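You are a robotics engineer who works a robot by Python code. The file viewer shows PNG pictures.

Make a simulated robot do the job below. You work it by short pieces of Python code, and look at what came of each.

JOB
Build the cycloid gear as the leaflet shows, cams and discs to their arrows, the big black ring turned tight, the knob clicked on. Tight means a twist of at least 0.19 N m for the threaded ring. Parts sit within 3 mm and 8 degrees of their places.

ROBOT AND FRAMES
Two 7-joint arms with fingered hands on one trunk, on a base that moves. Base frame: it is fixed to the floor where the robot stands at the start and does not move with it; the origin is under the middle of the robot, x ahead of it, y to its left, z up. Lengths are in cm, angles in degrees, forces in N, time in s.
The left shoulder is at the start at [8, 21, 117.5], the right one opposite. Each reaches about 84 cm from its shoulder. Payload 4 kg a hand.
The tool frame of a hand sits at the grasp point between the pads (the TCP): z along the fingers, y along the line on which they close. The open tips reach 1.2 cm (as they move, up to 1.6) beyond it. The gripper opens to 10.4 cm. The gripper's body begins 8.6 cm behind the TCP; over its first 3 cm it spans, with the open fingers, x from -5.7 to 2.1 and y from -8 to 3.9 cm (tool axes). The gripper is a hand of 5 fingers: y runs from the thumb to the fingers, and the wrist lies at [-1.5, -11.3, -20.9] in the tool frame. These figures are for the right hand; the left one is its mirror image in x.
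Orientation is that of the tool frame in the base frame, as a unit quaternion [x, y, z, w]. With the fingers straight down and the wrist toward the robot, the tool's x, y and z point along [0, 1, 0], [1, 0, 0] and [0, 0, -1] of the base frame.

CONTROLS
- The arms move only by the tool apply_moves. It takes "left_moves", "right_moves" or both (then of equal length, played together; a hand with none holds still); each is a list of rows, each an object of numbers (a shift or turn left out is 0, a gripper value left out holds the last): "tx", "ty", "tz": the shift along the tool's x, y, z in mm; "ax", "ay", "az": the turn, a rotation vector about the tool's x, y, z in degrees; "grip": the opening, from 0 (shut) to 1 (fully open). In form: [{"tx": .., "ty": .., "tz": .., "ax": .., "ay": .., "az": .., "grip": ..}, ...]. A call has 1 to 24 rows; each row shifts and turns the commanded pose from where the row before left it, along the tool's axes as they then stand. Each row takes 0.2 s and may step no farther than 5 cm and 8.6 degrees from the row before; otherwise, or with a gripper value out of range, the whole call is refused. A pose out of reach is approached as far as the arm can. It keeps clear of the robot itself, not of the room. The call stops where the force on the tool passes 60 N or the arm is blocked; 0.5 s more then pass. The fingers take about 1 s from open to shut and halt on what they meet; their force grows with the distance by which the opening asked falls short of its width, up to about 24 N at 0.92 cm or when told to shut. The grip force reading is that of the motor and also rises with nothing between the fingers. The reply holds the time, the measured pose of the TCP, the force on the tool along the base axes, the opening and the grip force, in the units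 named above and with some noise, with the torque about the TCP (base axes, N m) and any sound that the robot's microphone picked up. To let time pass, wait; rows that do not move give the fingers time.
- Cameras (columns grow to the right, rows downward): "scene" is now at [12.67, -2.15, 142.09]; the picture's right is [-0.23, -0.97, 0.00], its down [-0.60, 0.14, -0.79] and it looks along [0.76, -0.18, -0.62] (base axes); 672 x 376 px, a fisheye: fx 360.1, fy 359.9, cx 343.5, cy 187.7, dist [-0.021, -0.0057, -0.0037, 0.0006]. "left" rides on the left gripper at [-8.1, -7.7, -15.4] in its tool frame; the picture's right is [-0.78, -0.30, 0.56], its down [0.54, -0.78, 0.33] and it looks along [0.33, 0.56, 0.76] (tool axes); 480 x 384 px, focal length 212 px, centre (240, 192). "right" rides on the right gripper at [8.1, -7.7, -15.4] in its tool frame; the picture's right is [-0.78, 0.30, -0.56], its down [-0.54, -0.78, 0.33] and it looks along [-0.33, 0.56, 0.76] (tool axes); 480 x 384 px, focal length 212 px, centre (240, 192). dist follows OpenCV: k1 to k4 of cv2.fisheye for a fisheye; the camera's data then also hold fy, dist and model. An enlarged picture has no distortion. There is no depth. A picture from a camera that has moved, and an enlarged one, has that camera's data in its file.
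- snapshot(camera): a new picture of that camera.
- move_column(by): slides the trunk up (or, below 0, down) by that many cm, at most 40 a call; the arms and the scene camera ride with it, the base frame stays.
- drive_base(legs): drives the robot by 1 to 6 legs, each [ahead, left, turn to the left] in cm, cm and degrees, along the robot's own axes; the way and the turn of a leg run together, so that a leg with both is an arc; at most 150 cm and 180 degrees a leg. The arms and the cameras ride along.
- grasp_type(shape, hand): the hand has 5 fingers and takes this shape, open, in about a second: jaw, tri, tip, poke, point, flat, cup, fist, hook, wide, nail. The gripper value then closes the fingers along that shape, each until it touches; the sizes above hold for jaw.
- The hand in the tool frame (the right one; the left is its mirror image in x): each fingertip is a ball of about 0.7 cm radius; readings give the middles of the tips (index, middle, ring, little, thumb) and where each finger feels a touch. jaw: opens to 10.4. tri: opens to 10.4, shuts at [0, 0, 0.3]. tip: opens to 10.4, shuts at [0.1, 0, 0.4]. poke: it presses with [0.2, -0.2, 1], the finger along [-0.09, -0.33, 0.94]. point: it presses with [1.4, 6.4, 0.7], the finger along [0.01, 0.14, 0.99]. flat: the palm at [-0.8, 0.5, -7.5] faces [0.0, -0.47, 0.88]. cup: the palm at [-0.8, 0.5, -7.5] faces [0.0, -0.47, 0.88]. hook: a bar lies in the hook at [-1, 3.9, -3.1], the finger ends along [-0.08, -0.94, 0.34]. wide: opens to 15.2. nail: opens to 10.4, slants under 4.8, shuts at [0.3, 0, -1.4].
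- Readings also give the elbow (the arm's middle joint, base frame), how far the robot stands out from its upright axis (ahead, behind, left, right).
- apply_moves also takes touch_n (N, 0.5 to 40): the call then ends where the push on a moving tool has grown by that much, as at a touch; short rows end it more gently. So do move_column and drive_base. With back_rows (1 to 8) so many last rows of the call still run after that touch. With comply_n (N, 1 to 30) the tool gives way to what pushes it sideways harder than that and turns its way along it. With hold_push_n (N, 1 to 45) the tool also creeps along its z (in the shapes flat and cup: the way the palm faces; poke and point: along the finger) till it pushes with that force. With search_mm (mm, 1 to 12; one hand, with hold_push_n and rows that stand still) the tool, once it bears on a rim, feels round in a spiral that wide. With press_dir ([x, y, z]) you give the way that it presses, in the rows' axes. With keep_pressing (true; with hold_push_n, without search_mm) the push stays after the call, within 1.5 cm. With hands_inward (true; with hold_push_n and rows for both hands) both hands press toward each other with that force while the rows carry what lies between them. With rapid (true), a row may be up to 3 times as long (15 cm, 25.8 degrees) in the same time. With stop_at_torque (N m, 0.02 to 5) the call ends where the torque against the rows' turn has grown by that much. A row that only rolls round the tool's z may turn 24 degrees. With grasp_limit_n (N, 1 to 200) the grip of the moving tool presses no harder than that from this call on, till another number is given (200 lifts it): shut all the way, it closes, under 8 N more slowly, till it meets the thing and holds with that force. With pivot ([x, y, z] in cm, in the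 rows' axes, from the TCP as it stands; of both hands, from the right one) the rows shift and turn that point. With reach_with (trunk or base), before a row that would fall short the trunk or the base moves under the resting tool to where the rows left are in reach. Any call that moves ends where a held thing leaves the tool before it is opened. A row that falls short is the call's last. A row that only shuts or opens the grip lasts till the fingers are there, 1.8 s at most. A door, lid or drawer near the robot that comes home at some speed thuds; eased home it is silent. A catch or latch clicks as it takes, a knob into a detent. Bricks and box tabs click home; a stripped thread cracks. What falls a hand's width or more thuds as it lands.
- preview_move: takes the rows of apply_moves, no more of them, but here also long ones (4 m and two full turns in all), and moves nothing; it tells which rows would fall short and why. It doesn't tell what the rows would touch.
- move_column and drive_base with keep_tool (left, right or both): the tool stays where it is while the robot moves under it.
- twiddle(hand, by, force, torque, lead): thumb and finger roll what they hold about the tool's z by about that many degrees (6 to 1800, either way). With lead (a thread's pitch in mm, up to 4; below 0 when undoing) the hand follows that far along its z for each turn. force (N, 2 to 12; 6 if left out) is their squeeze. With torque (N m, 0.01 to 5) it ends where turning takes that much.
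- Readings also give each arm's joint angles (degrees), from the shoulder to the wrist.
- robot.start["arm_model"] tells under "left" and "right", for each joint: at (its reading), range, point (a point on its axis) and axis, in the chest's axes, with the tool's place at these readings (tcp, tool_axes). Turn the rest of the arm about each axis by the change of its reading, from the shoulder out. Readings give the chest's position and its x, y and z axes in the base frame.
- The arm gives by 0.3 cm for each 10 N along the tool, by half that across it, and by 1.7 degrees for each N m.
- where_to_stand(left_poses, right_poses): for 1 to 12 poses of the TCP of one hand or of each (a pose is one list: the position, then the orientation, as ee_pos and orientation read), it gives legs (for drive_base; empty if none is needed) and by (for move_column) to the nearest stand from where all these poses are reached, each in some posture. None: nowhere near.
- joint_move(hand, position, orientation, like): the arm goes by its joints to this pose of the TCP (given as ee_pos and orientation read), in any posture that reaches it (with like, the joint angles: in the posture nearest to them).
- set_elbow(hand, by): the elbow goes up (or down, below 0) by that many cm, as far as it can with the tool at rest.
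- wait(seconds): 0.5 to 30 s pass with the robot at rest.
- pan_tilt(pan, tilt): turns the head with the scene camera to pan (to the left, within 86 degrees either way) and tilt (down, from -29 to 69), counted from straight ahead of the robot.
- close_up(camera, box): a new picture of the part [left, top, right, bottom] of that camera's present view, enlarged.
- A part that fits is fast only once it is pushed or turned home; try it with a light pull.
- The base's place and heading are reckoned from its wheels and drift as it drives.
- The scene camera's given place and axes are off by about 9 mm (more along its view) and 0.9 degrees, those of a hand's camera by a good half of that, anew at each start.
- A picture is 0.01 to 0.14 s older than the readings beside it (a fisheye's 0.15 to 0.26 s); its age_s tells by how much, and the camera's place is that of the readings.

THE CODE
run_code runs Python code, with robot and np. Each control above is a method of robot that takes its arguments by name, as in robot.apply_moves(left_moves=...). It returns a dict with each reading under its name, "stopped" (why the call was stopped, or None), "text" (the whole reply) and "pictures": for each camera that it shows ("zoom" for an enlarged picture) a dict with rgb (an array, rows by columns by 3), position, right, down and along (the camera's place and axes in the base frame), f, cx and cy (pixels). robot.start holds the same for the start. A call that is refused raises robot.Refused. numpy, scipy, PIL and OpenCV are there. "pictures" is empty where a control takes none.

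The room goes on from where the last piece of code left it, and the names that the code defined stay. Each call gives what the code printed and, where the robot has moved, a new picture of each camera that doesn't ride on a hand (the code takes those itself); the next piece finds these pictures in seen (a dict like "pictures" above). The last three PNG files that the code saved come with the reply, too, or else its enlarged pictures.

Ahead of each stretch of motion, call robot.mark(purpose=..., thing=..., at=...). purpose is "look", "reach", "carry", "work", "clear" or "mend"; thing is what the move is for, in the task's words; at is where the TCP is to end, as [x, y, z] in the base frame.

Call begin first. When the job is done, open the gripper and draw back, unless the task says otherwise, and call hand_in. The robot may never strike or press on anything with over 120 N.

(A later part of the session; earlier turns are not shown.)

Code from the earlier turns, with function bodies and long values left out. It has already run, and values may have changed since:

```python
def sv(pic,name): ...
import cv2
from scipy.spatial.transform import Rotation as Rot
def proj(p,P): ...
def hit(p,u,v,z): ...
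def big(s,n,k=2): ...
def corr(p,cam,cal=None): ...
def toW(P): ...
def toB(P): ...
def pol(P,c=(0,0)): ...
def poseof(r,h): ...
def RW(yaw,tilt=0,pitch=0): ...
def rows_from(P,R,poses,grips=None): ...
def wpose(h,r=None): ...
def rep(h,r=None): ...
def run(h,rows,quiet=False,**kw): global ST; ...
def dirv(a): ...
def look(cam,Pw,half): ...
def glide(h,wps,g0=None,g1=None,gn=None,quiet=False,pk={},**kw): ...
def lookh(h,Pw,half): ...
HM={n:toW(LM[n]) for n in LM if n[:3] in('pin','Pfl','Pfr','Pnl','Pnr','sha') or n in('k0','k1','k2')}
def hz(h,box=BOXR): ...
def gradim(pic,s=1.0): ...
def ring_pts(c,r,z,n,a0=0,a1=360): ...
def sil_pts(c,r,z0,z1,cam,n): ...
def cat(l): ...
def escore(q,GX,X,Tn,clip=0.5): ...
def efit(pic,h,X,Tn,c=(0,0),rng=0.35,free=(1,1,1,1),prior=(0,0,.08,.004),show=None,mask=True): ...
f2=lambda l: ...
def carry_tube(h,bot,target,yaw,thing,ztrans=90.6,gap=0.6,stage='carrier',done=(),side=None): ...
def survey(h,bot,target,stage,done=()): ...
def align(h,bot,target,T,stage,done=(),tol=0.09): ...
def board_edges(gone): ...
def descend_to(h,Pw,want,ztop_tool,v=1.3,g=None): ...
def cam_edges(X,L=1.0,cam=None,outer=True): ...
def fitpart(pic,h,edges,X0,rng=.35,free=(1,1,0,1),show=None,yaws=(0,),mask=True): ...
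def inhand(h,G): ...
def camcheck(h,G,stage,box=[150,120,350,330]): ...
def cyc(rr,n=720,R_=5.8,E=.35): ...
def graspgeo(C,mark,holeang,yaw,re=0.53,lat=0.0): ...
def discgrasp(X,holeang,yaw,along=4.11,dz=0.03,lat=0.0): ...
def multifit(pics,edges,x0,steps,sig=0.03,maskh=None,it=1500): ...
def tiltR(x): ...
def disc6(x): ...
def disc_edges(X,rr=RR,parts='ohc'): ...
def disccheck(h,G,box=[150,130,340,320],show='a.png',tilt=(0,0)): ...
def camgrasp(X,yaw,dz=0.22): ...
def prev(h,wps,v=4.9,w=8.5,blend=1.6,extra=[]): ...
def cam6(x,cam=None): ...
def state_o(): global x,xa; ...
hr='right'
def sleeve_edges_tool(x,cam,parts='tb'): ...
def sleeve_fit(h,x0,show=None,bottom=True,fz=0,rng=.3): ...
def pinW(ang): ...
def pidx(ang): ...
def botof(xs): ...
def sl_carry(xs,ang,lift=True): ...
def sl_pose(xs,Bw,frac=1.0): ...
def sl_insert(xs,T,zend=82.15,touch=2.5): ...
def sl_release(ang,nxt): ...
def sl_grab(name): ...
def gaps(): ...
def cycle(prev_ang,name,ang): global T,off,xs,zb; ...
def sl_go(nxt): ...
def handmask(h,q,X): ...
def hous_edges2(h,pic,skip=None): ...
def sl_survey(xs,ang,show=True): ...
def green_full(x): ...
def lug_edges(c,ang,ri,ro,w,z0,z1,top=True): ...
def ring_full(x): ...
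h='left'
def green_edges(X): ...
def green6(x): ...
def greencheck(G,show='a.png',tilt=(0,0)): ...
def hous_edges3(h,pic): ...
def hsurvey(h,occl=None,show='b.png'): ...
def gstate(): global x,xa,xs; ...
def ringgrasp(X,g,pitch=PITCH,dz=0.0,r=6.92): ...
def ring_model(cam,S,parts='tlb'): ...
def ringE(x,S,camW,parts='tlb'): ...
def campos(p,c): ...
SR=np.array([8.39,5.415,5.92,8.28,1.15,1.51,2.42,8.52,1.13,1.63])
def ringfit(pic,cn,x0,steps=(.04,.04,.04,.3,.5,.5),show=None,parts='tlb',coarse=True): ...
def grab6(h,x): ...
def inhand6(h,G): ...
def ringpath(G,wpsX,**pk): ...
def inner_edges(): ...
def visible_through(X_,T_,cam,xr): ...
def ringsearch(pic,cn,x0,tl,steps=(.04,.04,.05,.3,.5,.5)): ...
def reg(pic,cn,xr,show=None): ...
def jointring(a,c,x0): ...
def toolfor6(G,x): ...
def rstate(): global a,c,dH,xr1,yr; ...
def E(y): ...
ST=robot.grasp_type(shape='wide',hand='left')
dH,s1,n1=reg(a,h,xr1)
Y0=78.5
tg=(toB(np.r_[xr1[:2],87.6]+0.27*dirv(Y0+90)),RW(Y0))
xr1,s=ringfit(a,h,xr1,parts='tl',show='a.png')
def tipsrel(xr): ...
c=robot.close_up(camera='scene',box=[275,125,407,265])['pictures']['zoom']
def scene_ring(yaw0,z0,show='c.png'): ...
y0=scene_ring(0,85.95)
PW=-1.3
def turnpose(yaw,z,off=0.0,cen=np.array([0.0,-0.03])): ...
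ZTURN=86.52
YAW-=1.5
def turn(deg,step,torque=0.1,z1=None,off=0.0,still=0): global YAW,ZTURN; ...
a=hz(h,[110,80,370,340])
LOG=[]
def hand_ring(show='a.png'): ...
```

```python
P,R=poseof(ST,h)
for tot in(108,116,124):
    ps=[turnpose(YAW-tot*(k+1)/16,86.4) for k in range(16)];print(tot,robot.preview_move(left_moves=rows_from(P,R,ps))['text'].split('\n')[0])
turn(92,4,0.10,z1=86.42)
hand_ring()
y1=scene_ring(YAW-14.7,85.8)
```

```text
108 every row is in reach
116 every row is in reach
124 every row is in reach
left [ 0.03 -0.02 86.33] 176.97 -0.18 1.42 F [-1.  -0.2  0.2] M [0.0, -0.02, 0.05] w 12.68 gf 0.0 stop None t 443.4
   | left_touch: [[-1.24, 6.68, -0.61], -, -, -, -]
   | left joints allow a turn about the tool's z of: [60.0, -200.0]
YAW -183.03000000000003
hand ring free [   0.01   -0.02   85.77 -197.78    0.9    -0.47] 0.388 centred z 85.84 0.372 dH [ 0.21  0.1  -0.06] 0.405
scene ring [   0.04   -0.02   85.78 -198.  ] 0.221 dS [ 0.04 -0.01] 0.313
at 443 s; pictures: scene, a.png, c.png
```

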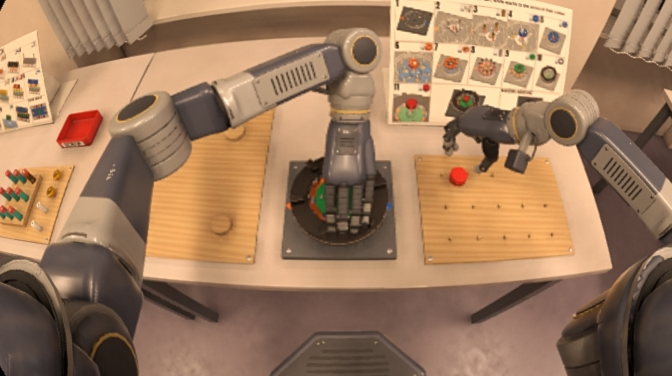

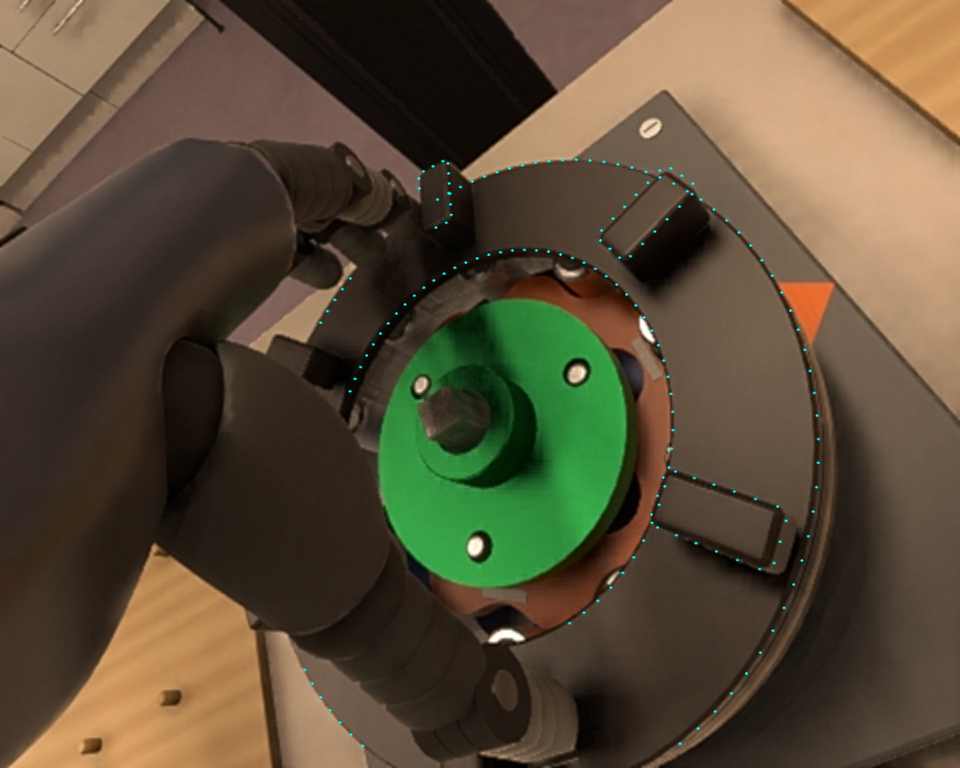

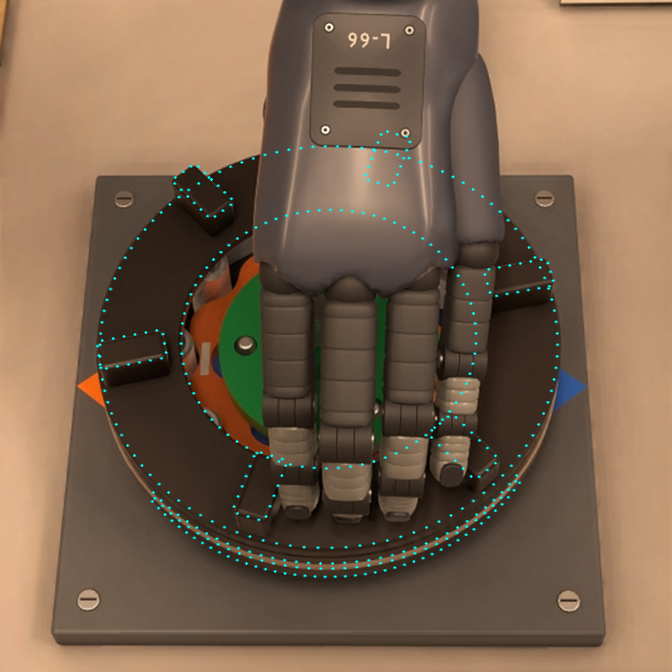

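```python
P,R=poseof(ST,h)
for tot in(45,54,60):
    ps=[turnpose(YAW-tot*(k+1)/18,86.38) for k in range(18)];print(tot,robot.preview_move(left_moves=rows_from(P,R,ps))['text'].split('\n')[0])
turn(51,3,0.10,z1=86.37)
hand_ring();print(ST['left_joint angles'])
y1=scene_ring(YAW-14.7,85.8)
```

```text
45 every row is in reach
54 every row is in reach
60 every row is in reach
left [-0.12  0.04 86.39] 125.91 -0.02 1.39 F [-1.1  0.5  0. ] M [0.03, 0.04, 0.03] w 12.82 gf 0.0 stop None t 447.1
   | left_touch: [[-1.26, 6.82, -0.65], -, -, -, -]
   | left joints allow a turn about the tool's z of: [10.0, -160.0]
YAW -234.08999999999997
hand ring free [   0.04    0.02   85.81 -247.69   -0.29   -1.02] 0.383 centred z 85.72 0.365 dH [ 0.04 -0.03 -0.04] 0.404
[-9.3, 85.3, -106.8, 61.5, 104.0, -109.9, -164.3]
scene ring [  -0.13   -0.03   85.88 -247.1 ] 0.228 dS [-0.13 -0.  ] 0.302
at 447 s; pictures: scene, a.png, c.png
```

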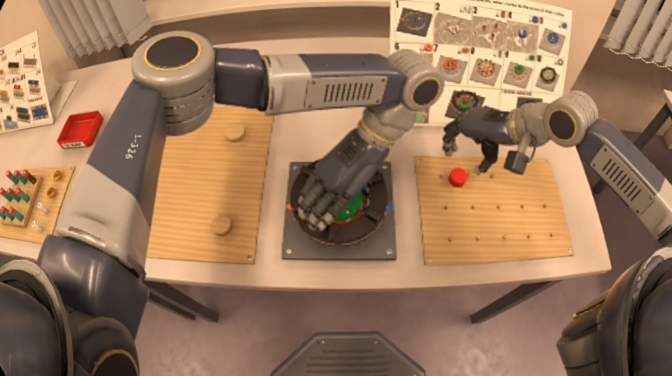

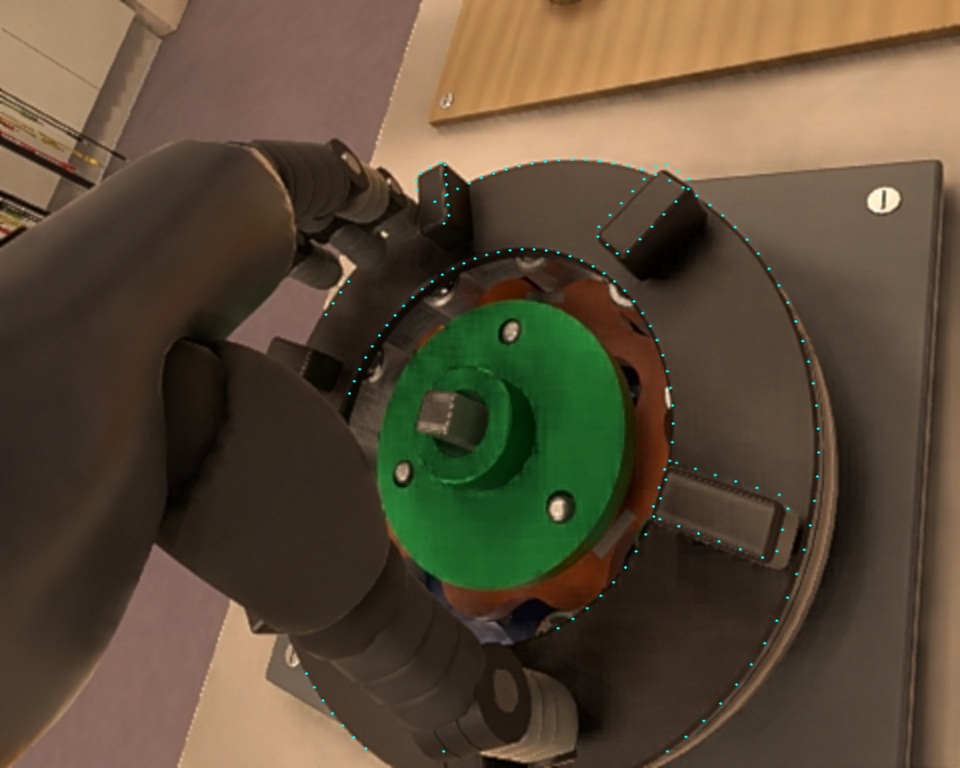

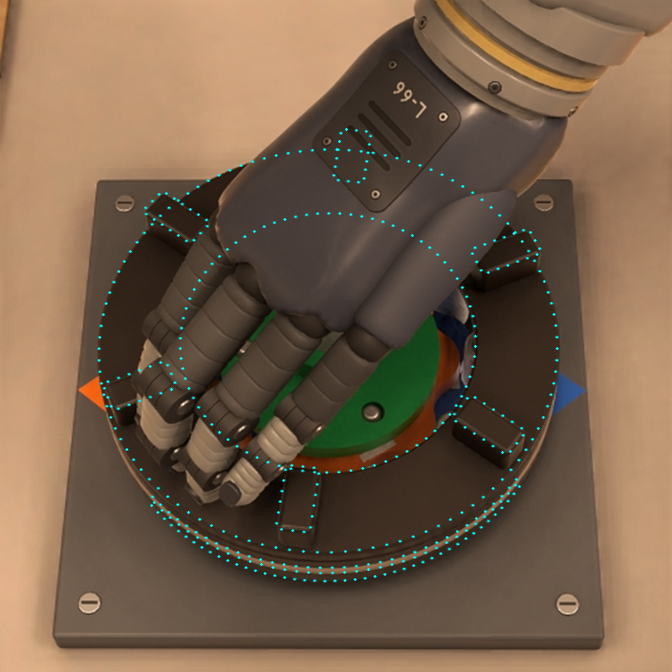

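```python
def rewind(back,zdown):
    global YAW,ZTURN
    P,R=poseof(ST,h);Y=YAW
    ps=[turnpose(Y+1.5,ZTURN+.5),turnpose(Y+3,ZTURN+1.4),turnpose(Y+8,ZTURN+2.1)]
    rows=rows_from(P,R,ps);tot=back+3.5-8-5;n=int(np.ceil(tot/21))+1;w_=np.ones(n);w_[0]=w_[-1]=.55;w_*=tot/w_.sum()
    rows+=[dict(az=-round(float(x_),2)) for x_ in w_]
    P2,R2=ps[-1];R2=R2@Rot.from_euler('z',-tot,degrees=True).as_matrix()
    rows+=rows_from(P2,R2,[turnpose(Y+back+3.5,ZTURN+2.0)])
    pv=robot.preview_move(left_moves=rows)['text'].split('\n')[0];print(len(rows),pv)
    if not pv.startswith('every'): return False
    robot.mark(purpose='reach',thing='black ring',at=list(turnpose(0,zdown)[0]))
    run(h,rows);YAW=Y+back+3.5
    if ST['stopped']: return False
    glide(h,[turnpose(YAW,zdown)],pk=dict(v=0.7),touch_n=2.5);ZTURN=zdown;return not ST['stopped']
ok=rewind(300,86.3);print(ok)
if ok: y=hand_ring();tipsrel(y)
```

```text
19 every row is in reach
left [ 0.19 -0.03 88.46] 69.77 -0.2 1.27 F [ 0.5 -0.4 -0.1] M [-0.03, 0.02, 0.0] w 12.82 gf 0.1 stop None t 451.7
   | left joints allow a turn about the tool's z of: [110.0, -10.0]
left [ 0.    0.01 86.3 ] 69.04 0.1 1.05 F [-0.5  0.4 -0.3] M [-0.02, -0.01, 0.03] w 12.82 gf 0.1 stop None t 453.3
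   | left joints allow a turn about the tool's z of: [120.0, -20.0]
True
hand ring free [-0.01  0.04 85.78 50.98  0.22 -0.36] 0.286 centred z 85.86 0.277 dH [0.   0.09 0.05] 0.393
  tip 0 (6.86, 64.5) 0.94
  tip 1 (7.17, 77.5) 0.87
  tip 2 (7.48, 89.2) 1.33
  tip 3 (7.89, 101.4) 3.28
  tip 4 (7.25, -110.2) 0.79
at 453 s; pictures: scene, a.png
```

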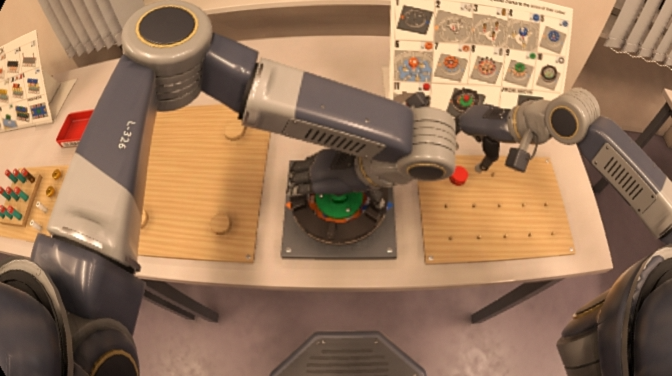

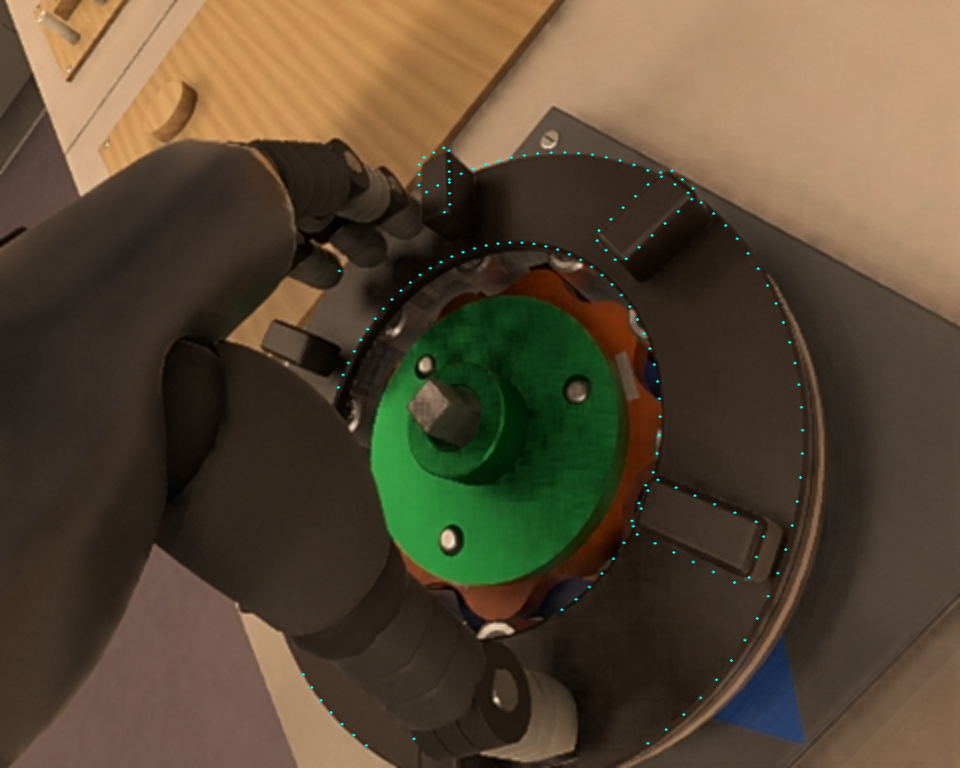

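```python
turn(72,3,0.10,z1=86.27)
y=hand_ring()
```

```text
left [-0.04 -0.03 86.27] 36.39 0.11 1.59 F [0.5 0.3 0.3] M [-0.01, -0.03, 0.08] w 12.73 gf 0.1 stop stopped in row 12 (left hand): the torque grew by the amount asked; the commanded pose is now the measured one t 456.2
   | left_touch: [[-1.26, 6.79, -0.65], -, -, -, -]
   | left joints allow a turn about the tool's z of: [90.0, -50.0]
   | stopped in row 12 (left hand): the torque grew by the amount asked; the commanded pose is now the measured one
YAW 36.389999999999986
hand ring free [-0.04 -0.04 85.74 21.32 -0.75  0.3 ] 0.327 centred z 85.65 0.307 dH [ 0.01 -0.02 -0.08] 0.425
at 456 s; pictures: scene, a.png
```

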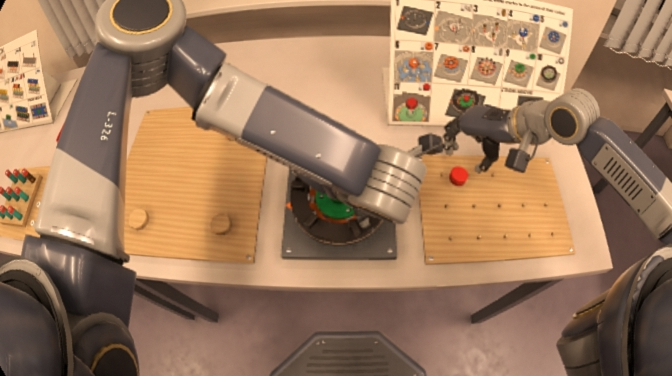

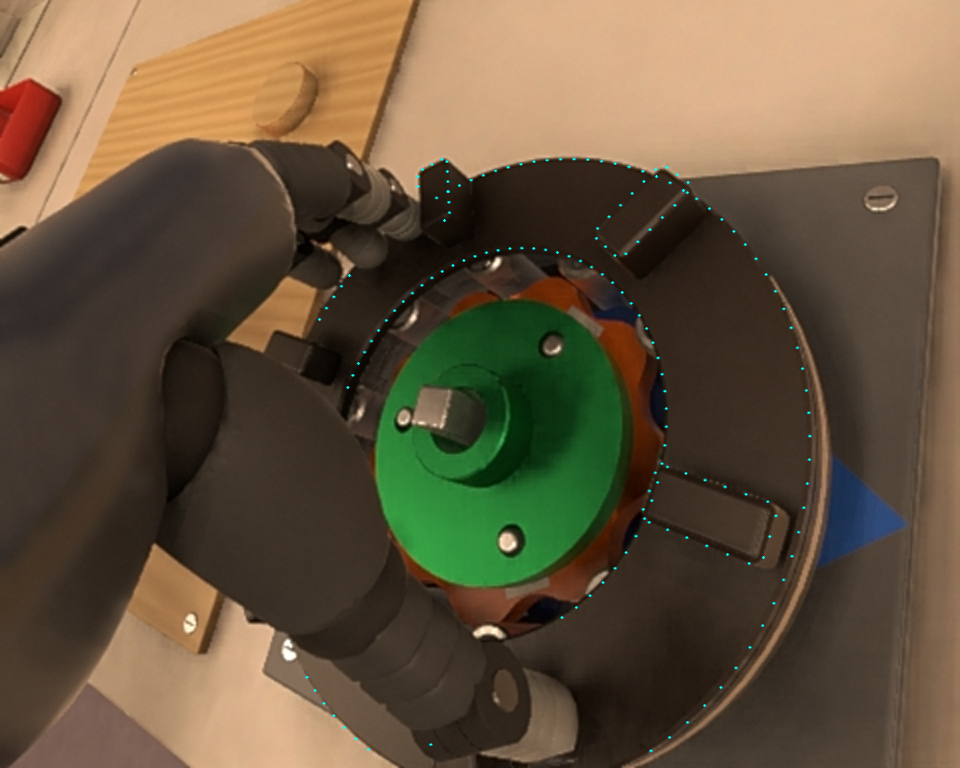

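```python
def tighten(deg,step=1.0,torque=0.2,off=0.25):
    turn(deg,step,torque,off=off,still=2);print('   Mz',ST['left_moment'][2],'Fmean',ST.get('left_mean force'),'touch',ST.get('left_touch'))
    return ST['left_moment'][2]
m=tighten(6,1.0,0.2);y=hand_ring()
```

```text
left [-0.24  0.31 86.52] 30.57 0.03 1.56 F [ 0.  -1.2  1.5] M [0.01, 0.02, 0.2] w 12.61 gf 0.1 stop None t 459.1
   | left_mean force: [-0.55, -0.62, 1.12]
   | left_touch: [[-1.29, 6.78, -0.57], -, -, -, [0.73, -6.73, -0.85]]
   | right_mean force: [0.01, 0.04, 0.01]
   | left joints allow a turn about the tool's z of: [80.0, -50.0]
YAW 30.569999999999993
   Mz 0.2 Fmean [-0.55, -0.62, 1.12] touch [[-1.29, 6.78, -0.57], None, None, None, [0.73, -6.73, -0.85]]
hand ring free [-0.08 -0.07 85.8  17.58 -0.67  0.19] 0.344 centred z 85.84 0.285 dH [-0.07  0.11  0.11] 0.414
at 459 s; pictures: scene, a.png
```

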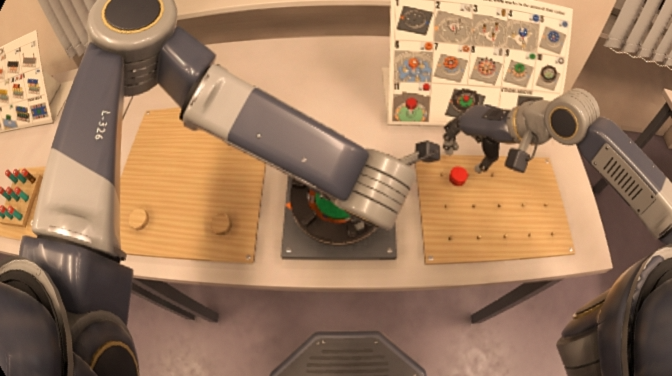

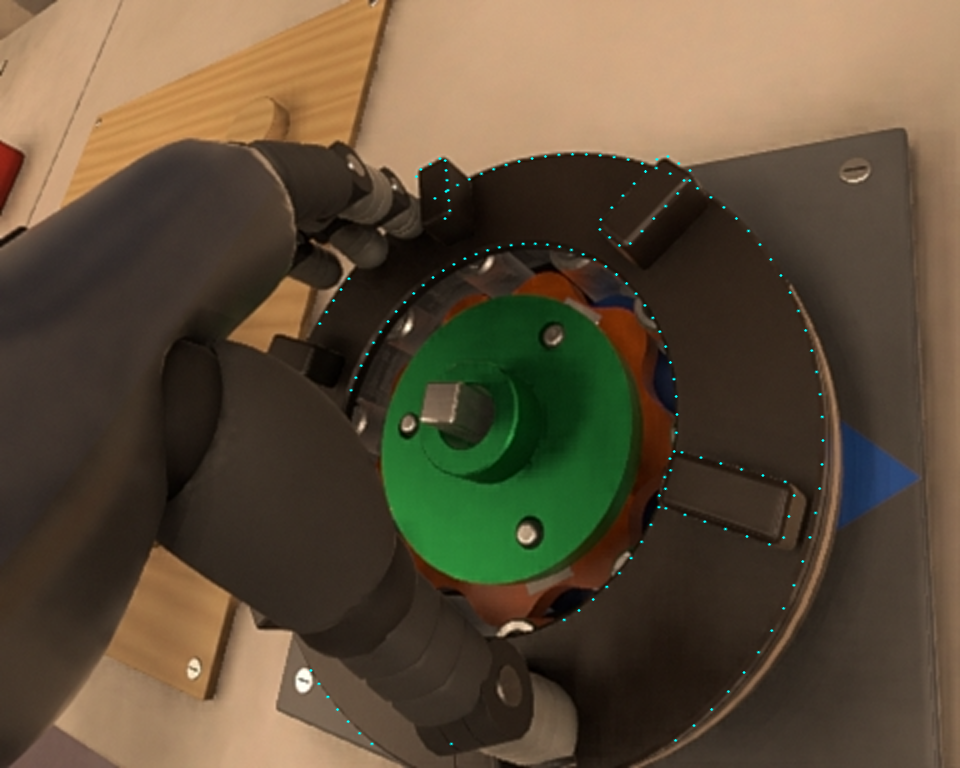

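```python
m=tighten(4,0.8,0.15);y=hand_ring();print(ST['text'][-400:])
```

```text
left [ 0.    0.2  86.27] 26.65 -0.04 1.22 F [0.2 1.3 1.4] M [-0.03, -0.01, 0.25] w 12.8 gf 0.2 stop None t 461.0
   | left_mean force: [-0.51, 1.21, 1.67]
   | left_touch: [[-1.13, 6.89, -0.83], -, -, -, [0.74, -6.77, -1.16]]
   | right_mean force: [-0.12, -0.23, -0.18]
   | left joints allow a turn about the tool's z of: [80.0, -60.0]
YAW 26.650000000000006
   Mz 0.25 Fmean [-0.51, 1.21, 1.67] touch [[-1.13, 6.89, -0.83], None, None, None, [0.74, -6.77, -1.16]]
hand ring free [-0.06 -0.05 85.87 13.82  0.36  0.08] 0.296 centred z 85.83 0.251 dH [0.04 0.01 0.06] 0.421
, 80.8, -50.4, -13.1]
right_elbow: [45.65, -47.18, 109.84]
left joints allow a turn about the tool's z of: [80.0, -60.0]
trunk travel left (down, up): [-55.1, 28.9]
robot x, y, heading: [43.22, 4.23, -13.5]
stands out: [51.8, 27.0, 28.6, 56.5]
chest position: [43.64, 4.01, 117.54]
chest axes: [[0.9716, -0.2366, -0.0022], [0.2366, 0.9716, 0.0009], [0.002, -0.0014, 1.0]]
head pan, tilt: [-0.1, 59.9]
at 461 s; pictures: scene, a.png
```

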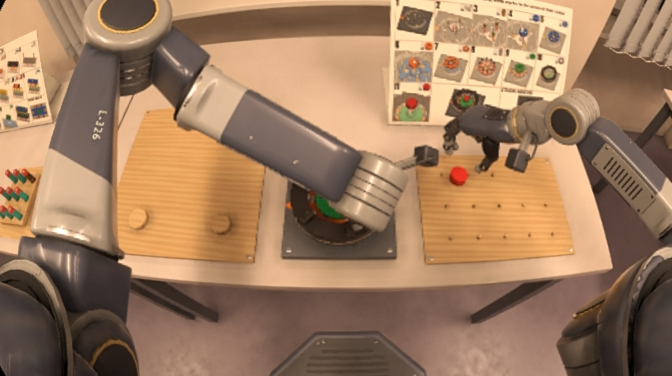

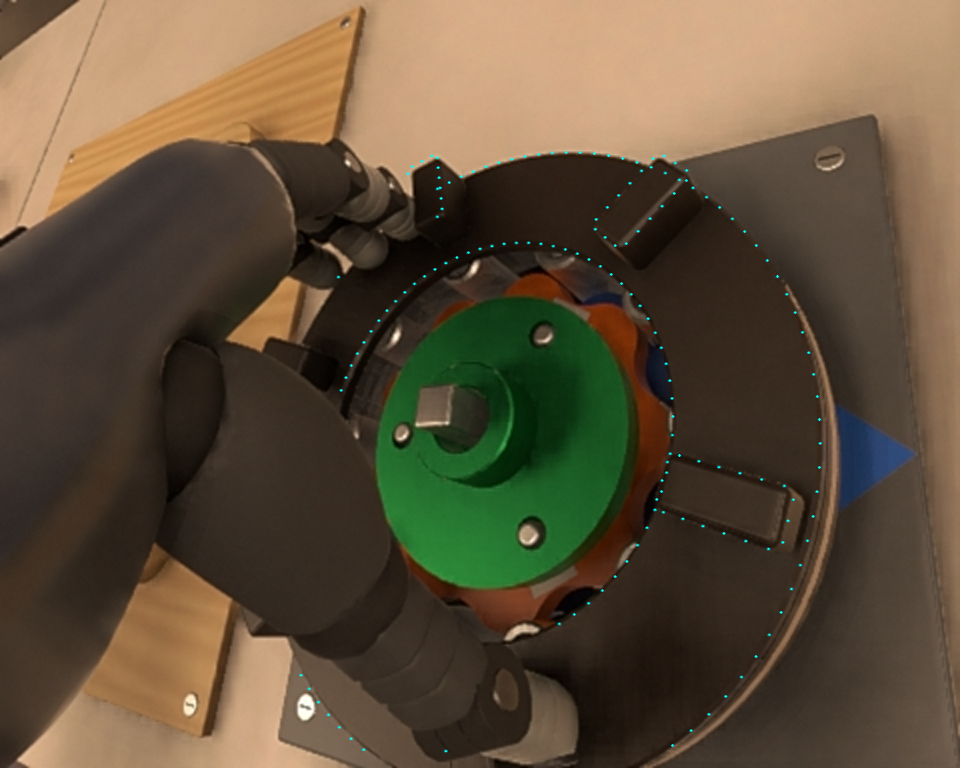

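```python
robot.mark(purpose='work',thing='big black ring',at=[float(x) for x in toB([0,0.2,86.27])])
tighten(4,1.0,0.12)
y=hand_ring()
```

```text
left [-0.18  0.19 86.22] 22.74 -0.02 1.54 F [0.8 3.1 1.1] M [-0.03, -0.17, 0.27] w 12.64 gf 0.1 stop None t 462.3
   | left_mean force: [0.59, 2.39, 1.47]
   | left_touch: [[-1.09, 6.76, -0.89], -, -, -, [0.77, -6.67, -1.21]]
   | right_mean force: [0.03, -0.01, 0.25]
   | left joints allow a turn about the tool's z of: [80.0, -60.0]
YAW 22.74000000000001
   Mz 0.27 Fmean [0.59, 2.39, 1.47] touch [[-1.09, 6.76, -0.89], None, None, None, [0.77, -6.67, -1.21]]
hand ring free [-0.09 -0.06 85.81 10.06 -0.91  0.29] 0.321 centred z 85.83 0.273 dH [-0.05  0.03  0.03] 0.41
at 462 s; pictures: scene, a.png
```

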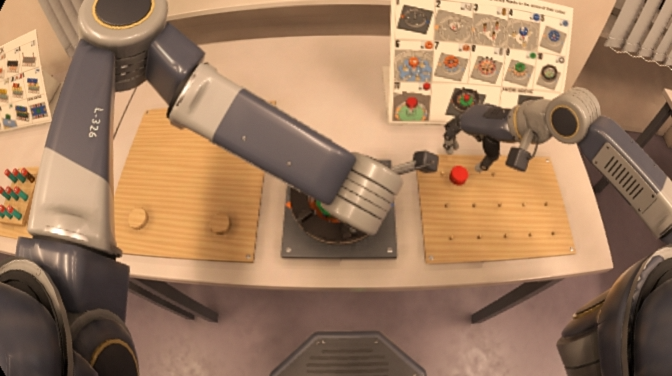

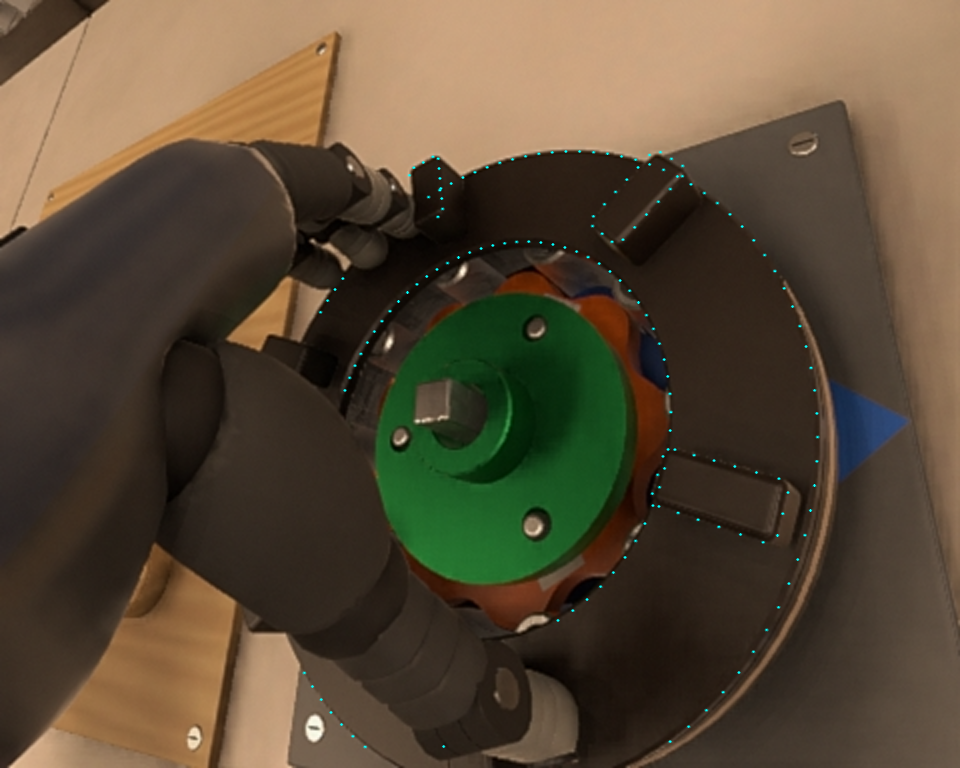

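```python
tighten(4,1.0,0.12)
y=hand_ring()
print(ST['text'])
```

```text
left [-0.09  0.06 86.25] 18.69 -0.2 1.29 F [ 2.1  2.6 -0.3] M [-0.02, -0.07, 0.35] w 12.64 gf 0.0 stop None t 463.9
   | left_mean force: [1.18, 2.64, 0.18]
   | left_touch: [[-1.12, 6.78, -0.86], -, -, -, [0.68, -6.74, -1.11]]
   | right_mean force: [-0.09, 0.05, -0.1]
   | left joints allow a turn about the tool's z of: [70.0, -70.0]
YAW 18.689999999999998
   Mz 0.35 Fmean [1.18, 2.64, 0.18] touch [[-1.12, 6.78, -0.86], None, None, None, [0.68, -6.74, -1.11]]
hand ring free [-0.09 -0.04 85.77  6.48 -0.8   0.31] 0.326 centred z 85.82 0.272 dH [-0.05 -0.11 -0.01] 0.406
clock: 463.9
left_ee_pos: [82.61, -4.53, 86.25]
left_orientation: [0.684, 0.729, 0.007, 0.009]
left_contact_force: [2.1, 2.6, -0.3]
left_mean force: [1.18, 2.64, 0.18]
left_moment: [-0.02, -0.07, 0.35]
left_gripper_width: 12.64
left_finger_force: 0.0
left_shape: wide
left_fingertips: [[-0.62, 7.04, -0.45], [1.11, 7.2, -0.27], [2.63, 7.14, -0.73], [4.28, 6.82, -2.68], [0.01, -7.1, -0.49]]
left_touch: [[-1.12, 6.78, -0.86], -, -, -, [0.68, -6.74, -1.11]]
left_joint angles: [-0.3, 99.3, -121.8, 109.1, 57.6, -82.2, 135.9]
left_elbow: [85.15, 17.16, 123.19]
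right_ee_pos: [82.83, -28.36, 87.84]
right_orientation: [0.501, 0.866, 0.004, 0.001]
right_contact_force: [0.0, -0.4, 0.4]
right_mean force: [-0.09, 0.05, -0.1]
right_moment: [0.01, 0.01, -0.02]
right_gripper_width: 4.42
right_finger_force: 0.1
right_shape: tri
right_fingertips: [[0.95, 3.02, 0.39], [-0.8, 2.88, 0.43], [-2.42, -0.71, -5.59], [-3.55, -0.89, -6.13], [0.02, -3.04, 0.22]]
right_joint angles: [73.3, 74.5, -97.1, 105.5, 81.0, -50.7, -13.0]
right_elbow: [46.26, -46.97, 109.77]
left joints allow a turn about the tool's z of: [70.0, -70.0]
trunk travel left (down, up): [-55.1, 28.9]
robot x, y, heading: [43.22, 4.23, -13.5]
stands out: [51.8, 27.0, 29.7, 56.5]
chest position: [43.67, 3.96, 117.26]
chest axes: [[0.9716, -0.2366, -0.0024], [0.2366, 0.9716, 0.0006], [0.0022, -0.0012, 1.0]]
head pan, tilt: [-0.1, 59.9]
at 464 s; pictures: scene, a.png
```

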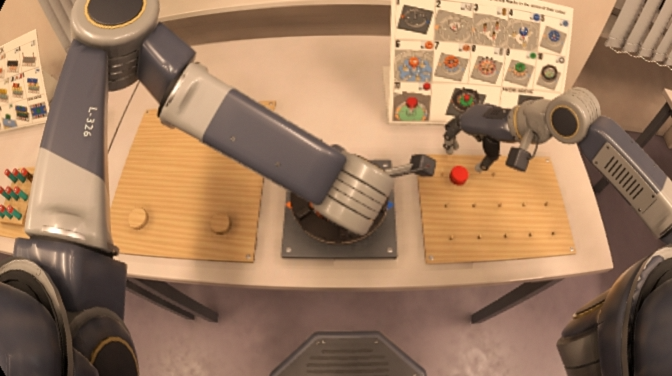

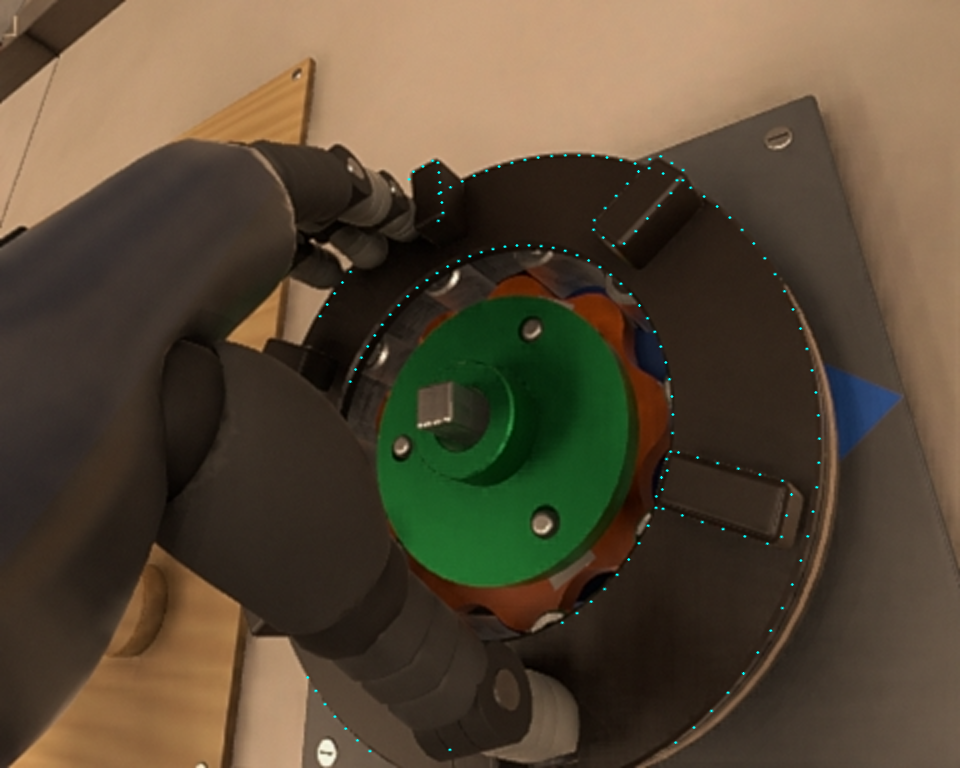

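```python
pk=look('scene',[6.3,-22.8,82],28)
ph=lookh(hr,[6.3,-22.8,82],70)
from PIL import Image
Image.fromarray(pk['rgb']).save('k1.png');Image.fromarray(ph['rgb']).save('k2.png')
pl=robot.close_up(camera='scene',box=[385,70,495,128])['pictures']['zoom']
Image.fromarray(pl['rgb']).save('k3.png')
print(pk['rgb'].shape,ph['rgb'].shape)
```

```text
(672, 672, 3) (384, 480, 3)
at 464 s; pictures: k1.png, k2.png, k3.png
```

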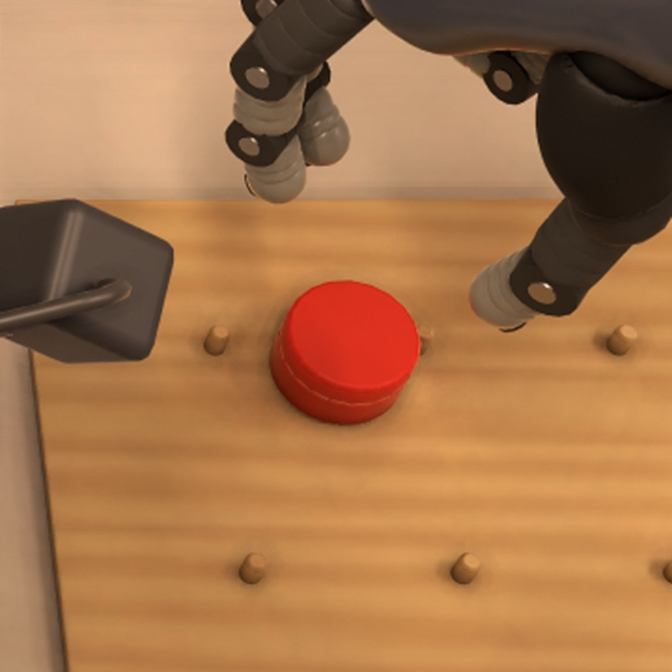

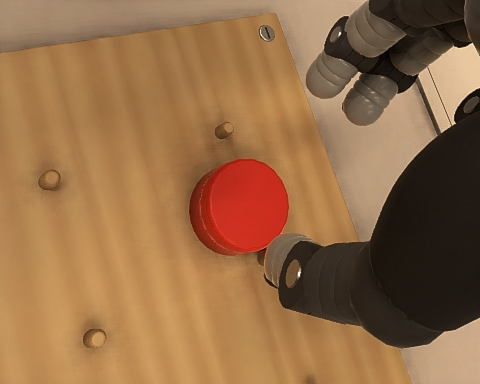

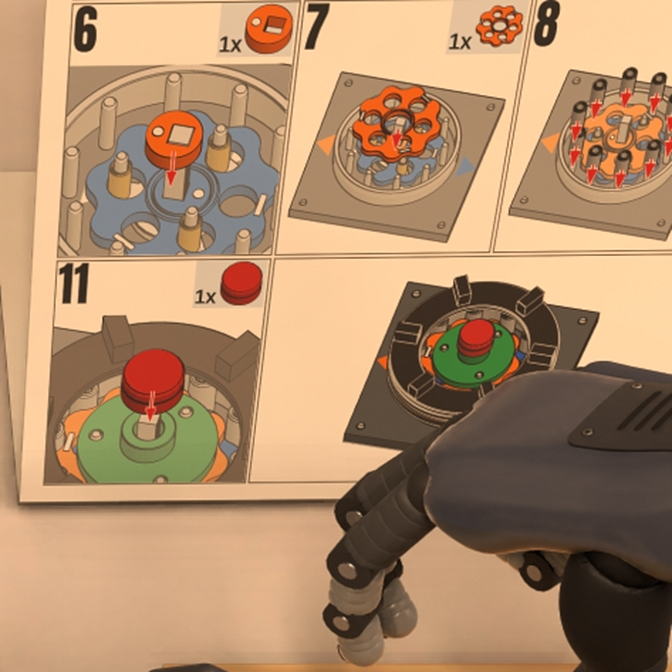

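```python
ph=lookh(hr,[6.3,-22.8,81.8],24)
pk=look('scene',[6.3,-22.8,81.8],14)
def enh(p,k=2):
    a=cv2.resize(np.ascontiguousarray(p['rgb']),None,fx=k,fy=k,interpolation=cv2.INTER_CUBIC);return a
Image.fromarray(enh(ph)).save('k1.png')
a=enh(ph)[:,:,0].astype(float);a=cv2.GaussianBlur(a,(0,0),2);Image.fromarray(np.clip((a-90)*2.2,0,255).astype(np.uint8)).save('k2.png')
Image.fromarray(pk['rgb']).save('k3.png')
print(ph['rgb'].shape,ph['f'],pk['f'])
```

```text
(384, 480, 3) 1695.7 2506.8
at 464 s; pictures: k1.png, k2.png, k3.png
```

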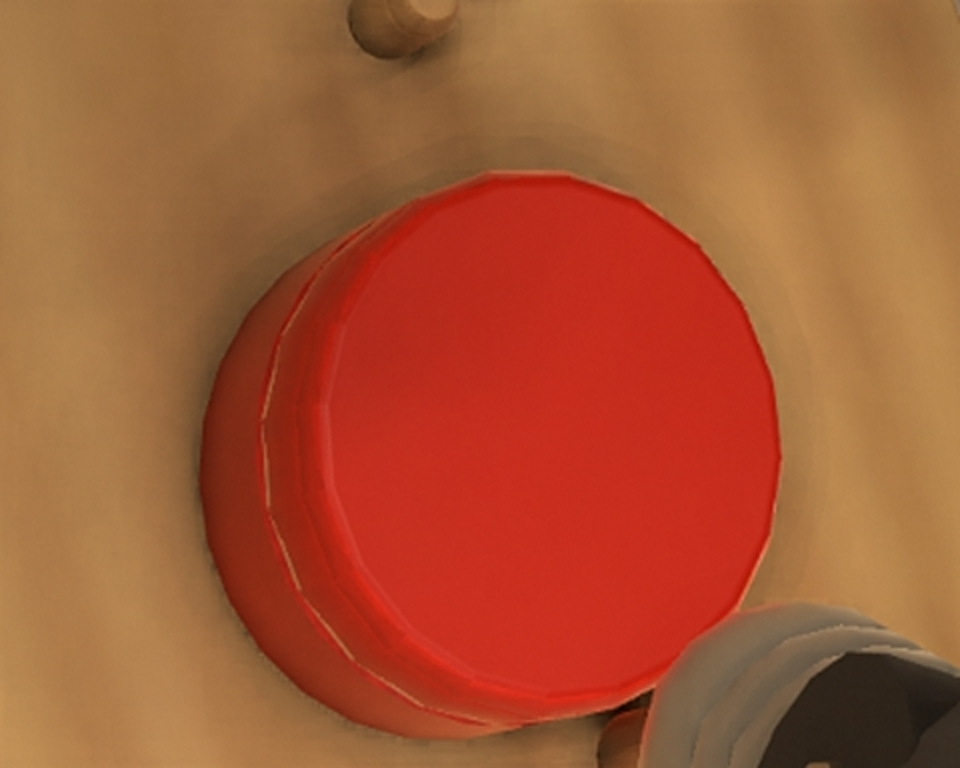

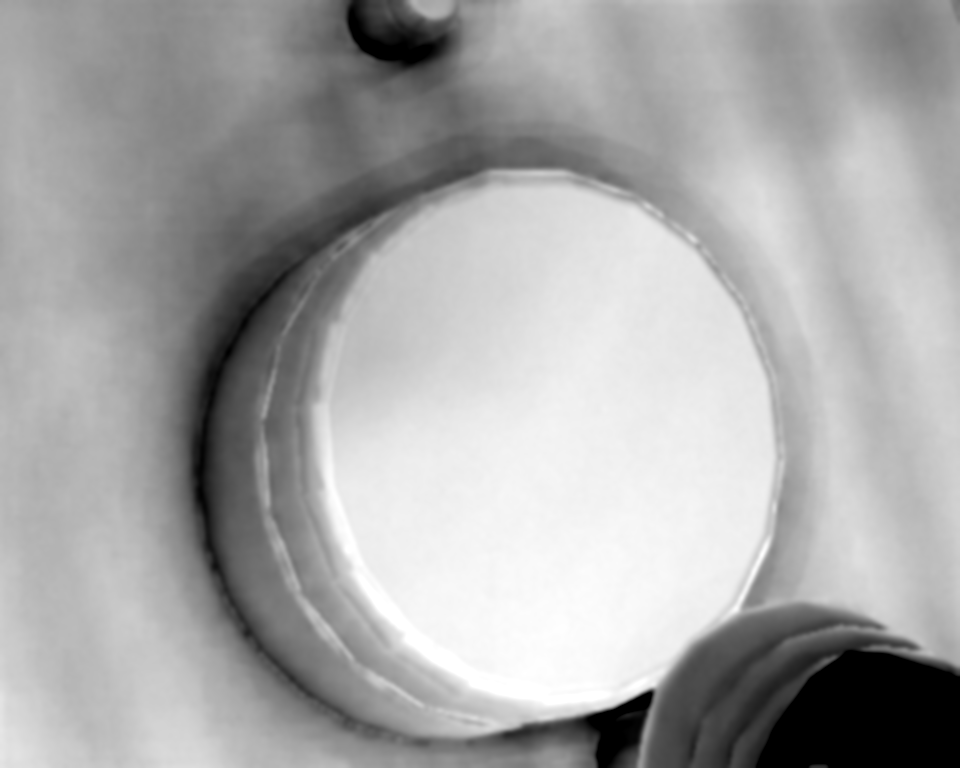

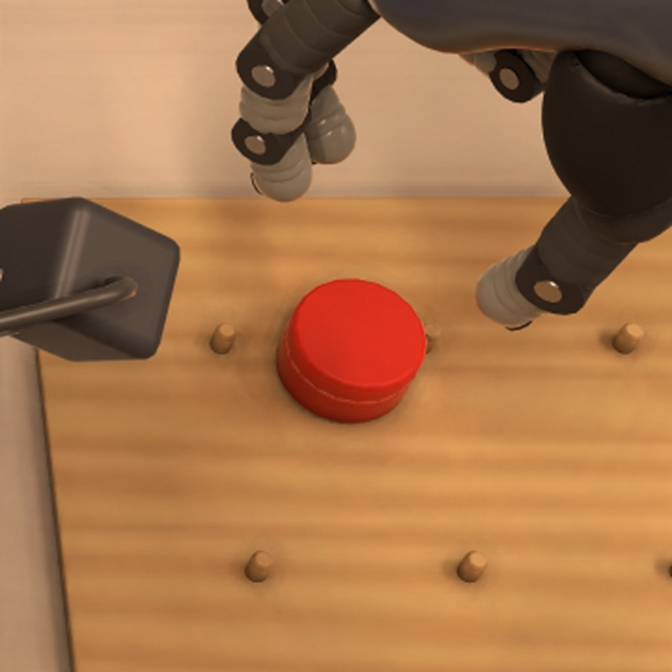

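```python
ph=lookh(hr,[6.3,-22.8,81.8],26);pk=look('scene',[6.3,-22.8,81.8],14)
def knobE(x,cam,parts='tbs'):
    c=x[:2];r=x[2];zt=x[3];zb=x[4];zs=x[5]
    a=np.degrees(np.arctan2(cam[1]-c[1],cam[0]-c[0]));l=[]
    if 't' in parts: l+=[ring_pts(c,r-0.03,zt-0.05,40,a+95,a+265)]
    if 'b' in parts: l+=[ring_pts(c,r,zb,36,a-75,a+75)]
    if 's' in parts: l+=[sil_pts(np.array(c),r,zb,zt-.1,cam,6)]
    return cat(l)
cr,cs=campos(ph,hr),campos(pk,'scene');print(cr,cs)
def redmask(p):
    a=p['rgb'].astype(float);return (a[...,0]-2.0*a[...,1])
from scipy.optimize import least_squares
from skimage import measure
```

```text
[ -4.7  -22.84 102.9 ] [-29.87  -1.7  139.34]
Traceback (most recent call last):
  File "code204", line 13, in <module>
    from skimage import measure
ModuleNotFoundError: No module named 'skimage'
at 464 s; pictures: 979_zoom.png, 981_zoom.png
```

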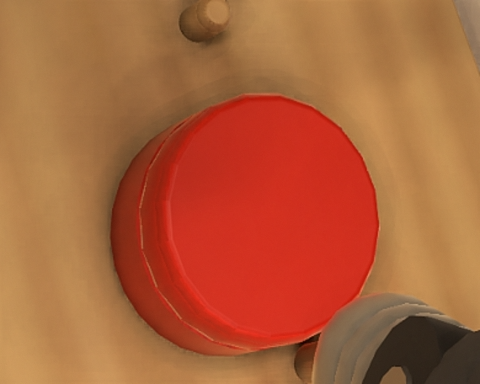

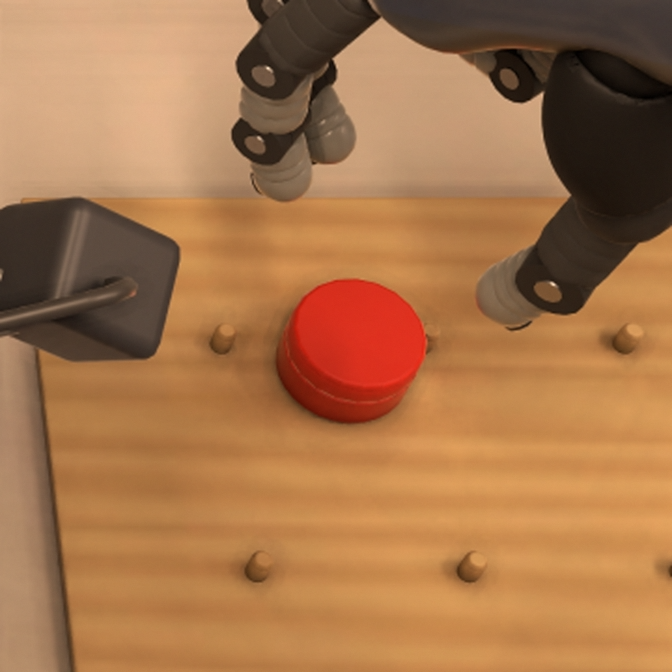

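```python
from scipy.ndimage import map_coordinates
def redness(p,s=0.6):
    a=cv2.GaussianBlur(p['rgb'].astype(np.float32),(0,0),s);return a[...,1]/(a[...,0]+5)
def outline(p,n=360,thr=0.43):
    g=redness(p);m=(g<0.36).astype(np.uint8);k,lab,st,ce=cv2.connectedComponentsWithStats(m);i=1+np.argmax(st[1:,4]);c=ce[i];R=max(st[i,2:4])*.8;o=[]
    for t in np.linspace(0,2*np.pi,n,endpoint=False):
        s=np.arange(0,R,.1);v=map_coordinates(g,[c[1]+s*np.sin(t),c[0]+s*np.cos(t)],order=1,mode='nearest')
        j=np.nonzero(v<0.34)[0];j=j[-1]
        jj=j+np.argmax(v[j:]>thr);o.append([c[0]+s[jj]*np.cos(t)+.5,c[1]+s[jj]*np.sin(t)+.5])
    return np.array(o)
def hullres(q,o,x):
    c,r,zt,zb=x[:2],x[2],x[3],x[4]
    X=np.vstack([ring_pts(c,r,zb,120)[0],ring_pts(c,r,zt-.15,120)[0],ring_pts(c,r-.045,zt-.045,120)[0],ring_pts(c,r-.15,zt,120)[0]])
    uv=proj(q,toB(X));from scipy.spatial import ConvexHull
    e=ConvexHull(uv).equations;return (o@e[:,:2].T+e[:,2]).max(1)/q['f']*np.linalg.norm(toB(X.mean(0))-q['position'])
oh,os_=outline(ph),outline(pk);qh,qs=corr(ph,hr),corr(pk,'scene')
for nm,D in(('hand',[(qh,oh)]),('scene',[(qs,os_)]),('both',[(qh,oh),(qs,os_)])):
    f=lambda y:np.concatenate([hullres(q,o,np.r_[y[:4],80.65] if nm!='both' else y) for q,o in D])
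    s=least_squares(f,[6.3,-22.8,1.8,82.7]+([80.65] if nm=='both' else []),loss='cauchy',f_scale=.02);print(nm,s.x,np.median(np.abs(s.fun)))
    if nm=='hand':KX=s.x
# facet analysis
def facets(q,o,c,z,a0,a1,Ns=range(10,66)):
    X=np.array([toW(hit(q,u,v,z)) for u,v in o]);d=X[:,:2]-c;a=np.degrees(np.arctan2(d[:,1],d[:,0]));r=np.hypot(*d.T)
    am=(a0+a1)/2;a=(a-am+180)%360-180+am;k=(a>a0)&(a<a1);a,r=a[k],r[k];res=r-np.polyval(np.polyfit(a-am,r,6),a-am);k=np.abs(res)<.03;a,res=a[k],res[k]
    out=[]
    for N in Ns:
        z_=np.mean(res*np.exp(1j*np.radians(N*a)))*2;out.append((round(abs(z_),4),N,round(np.degrees(np.angle(z_))/N%(360/N),2)))
    return sorted(out)[::-1][:6],a,res
oh=outline(ph,1440);ac=np.degrees(np.arctan2(cr[1]-KX[1],cr[0]-KX[0]));print(ac)
ft=facets(qh,oh,KX[:2],KX[3]-.05,-30,85);fb=facets(qh,oh,KX[:2],80.65,105,255);print(ft[0]);print(fb[0])
im=np.full((400,1000,3),255,np.uint8)
for (o_,a,res),y0,a0 in((ft,100,-30),(fb,300,105)):
    for x,y in zip(a,res): cv2.circle(im,(int((x-a0)*6.5),int(y0-y*3000)),1,(0,0,0),-1)
Image.fromarray(im).save('k1.png')
```

```text
hand [  6.36 -23.25   1.77  82.46] 0.0051091881603924656
scene [  6.27 -23.22   1.77  82.48] 0.0054124084836068105
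both [  6.35 -23.26   1.77  82.36  80.52] 0.018399697663250954
177.8804806566183
[(np.float64(0.0065), 20, np.float64(11.72)), (np.float64(0.0059), 19, np.float64(10.97)), (np.float64(0.0052), 21, np.float64(12.19)), (np.float64(0.0035), 18, np.float64(9.96)), (np.float64(0.0027), 22, np.float64(12.08)), (np.float64(0.002), 24, np.float64(7.9))]
[(np.float64(0.0043), 29, np.float64(2.57)), (np.float64(0.004), 28, np.float64(9.39)), (np.float64(0.0035), 10, np.float64(13.94)), (np.float64(0.0034), 13, np.float64(10.28)), (np.float64(0.0033), 18, np.float64(16.86)), (np.float64(0.0033), 12, np.float64(25.92))]
at 464 s; pictures: k1.png
```

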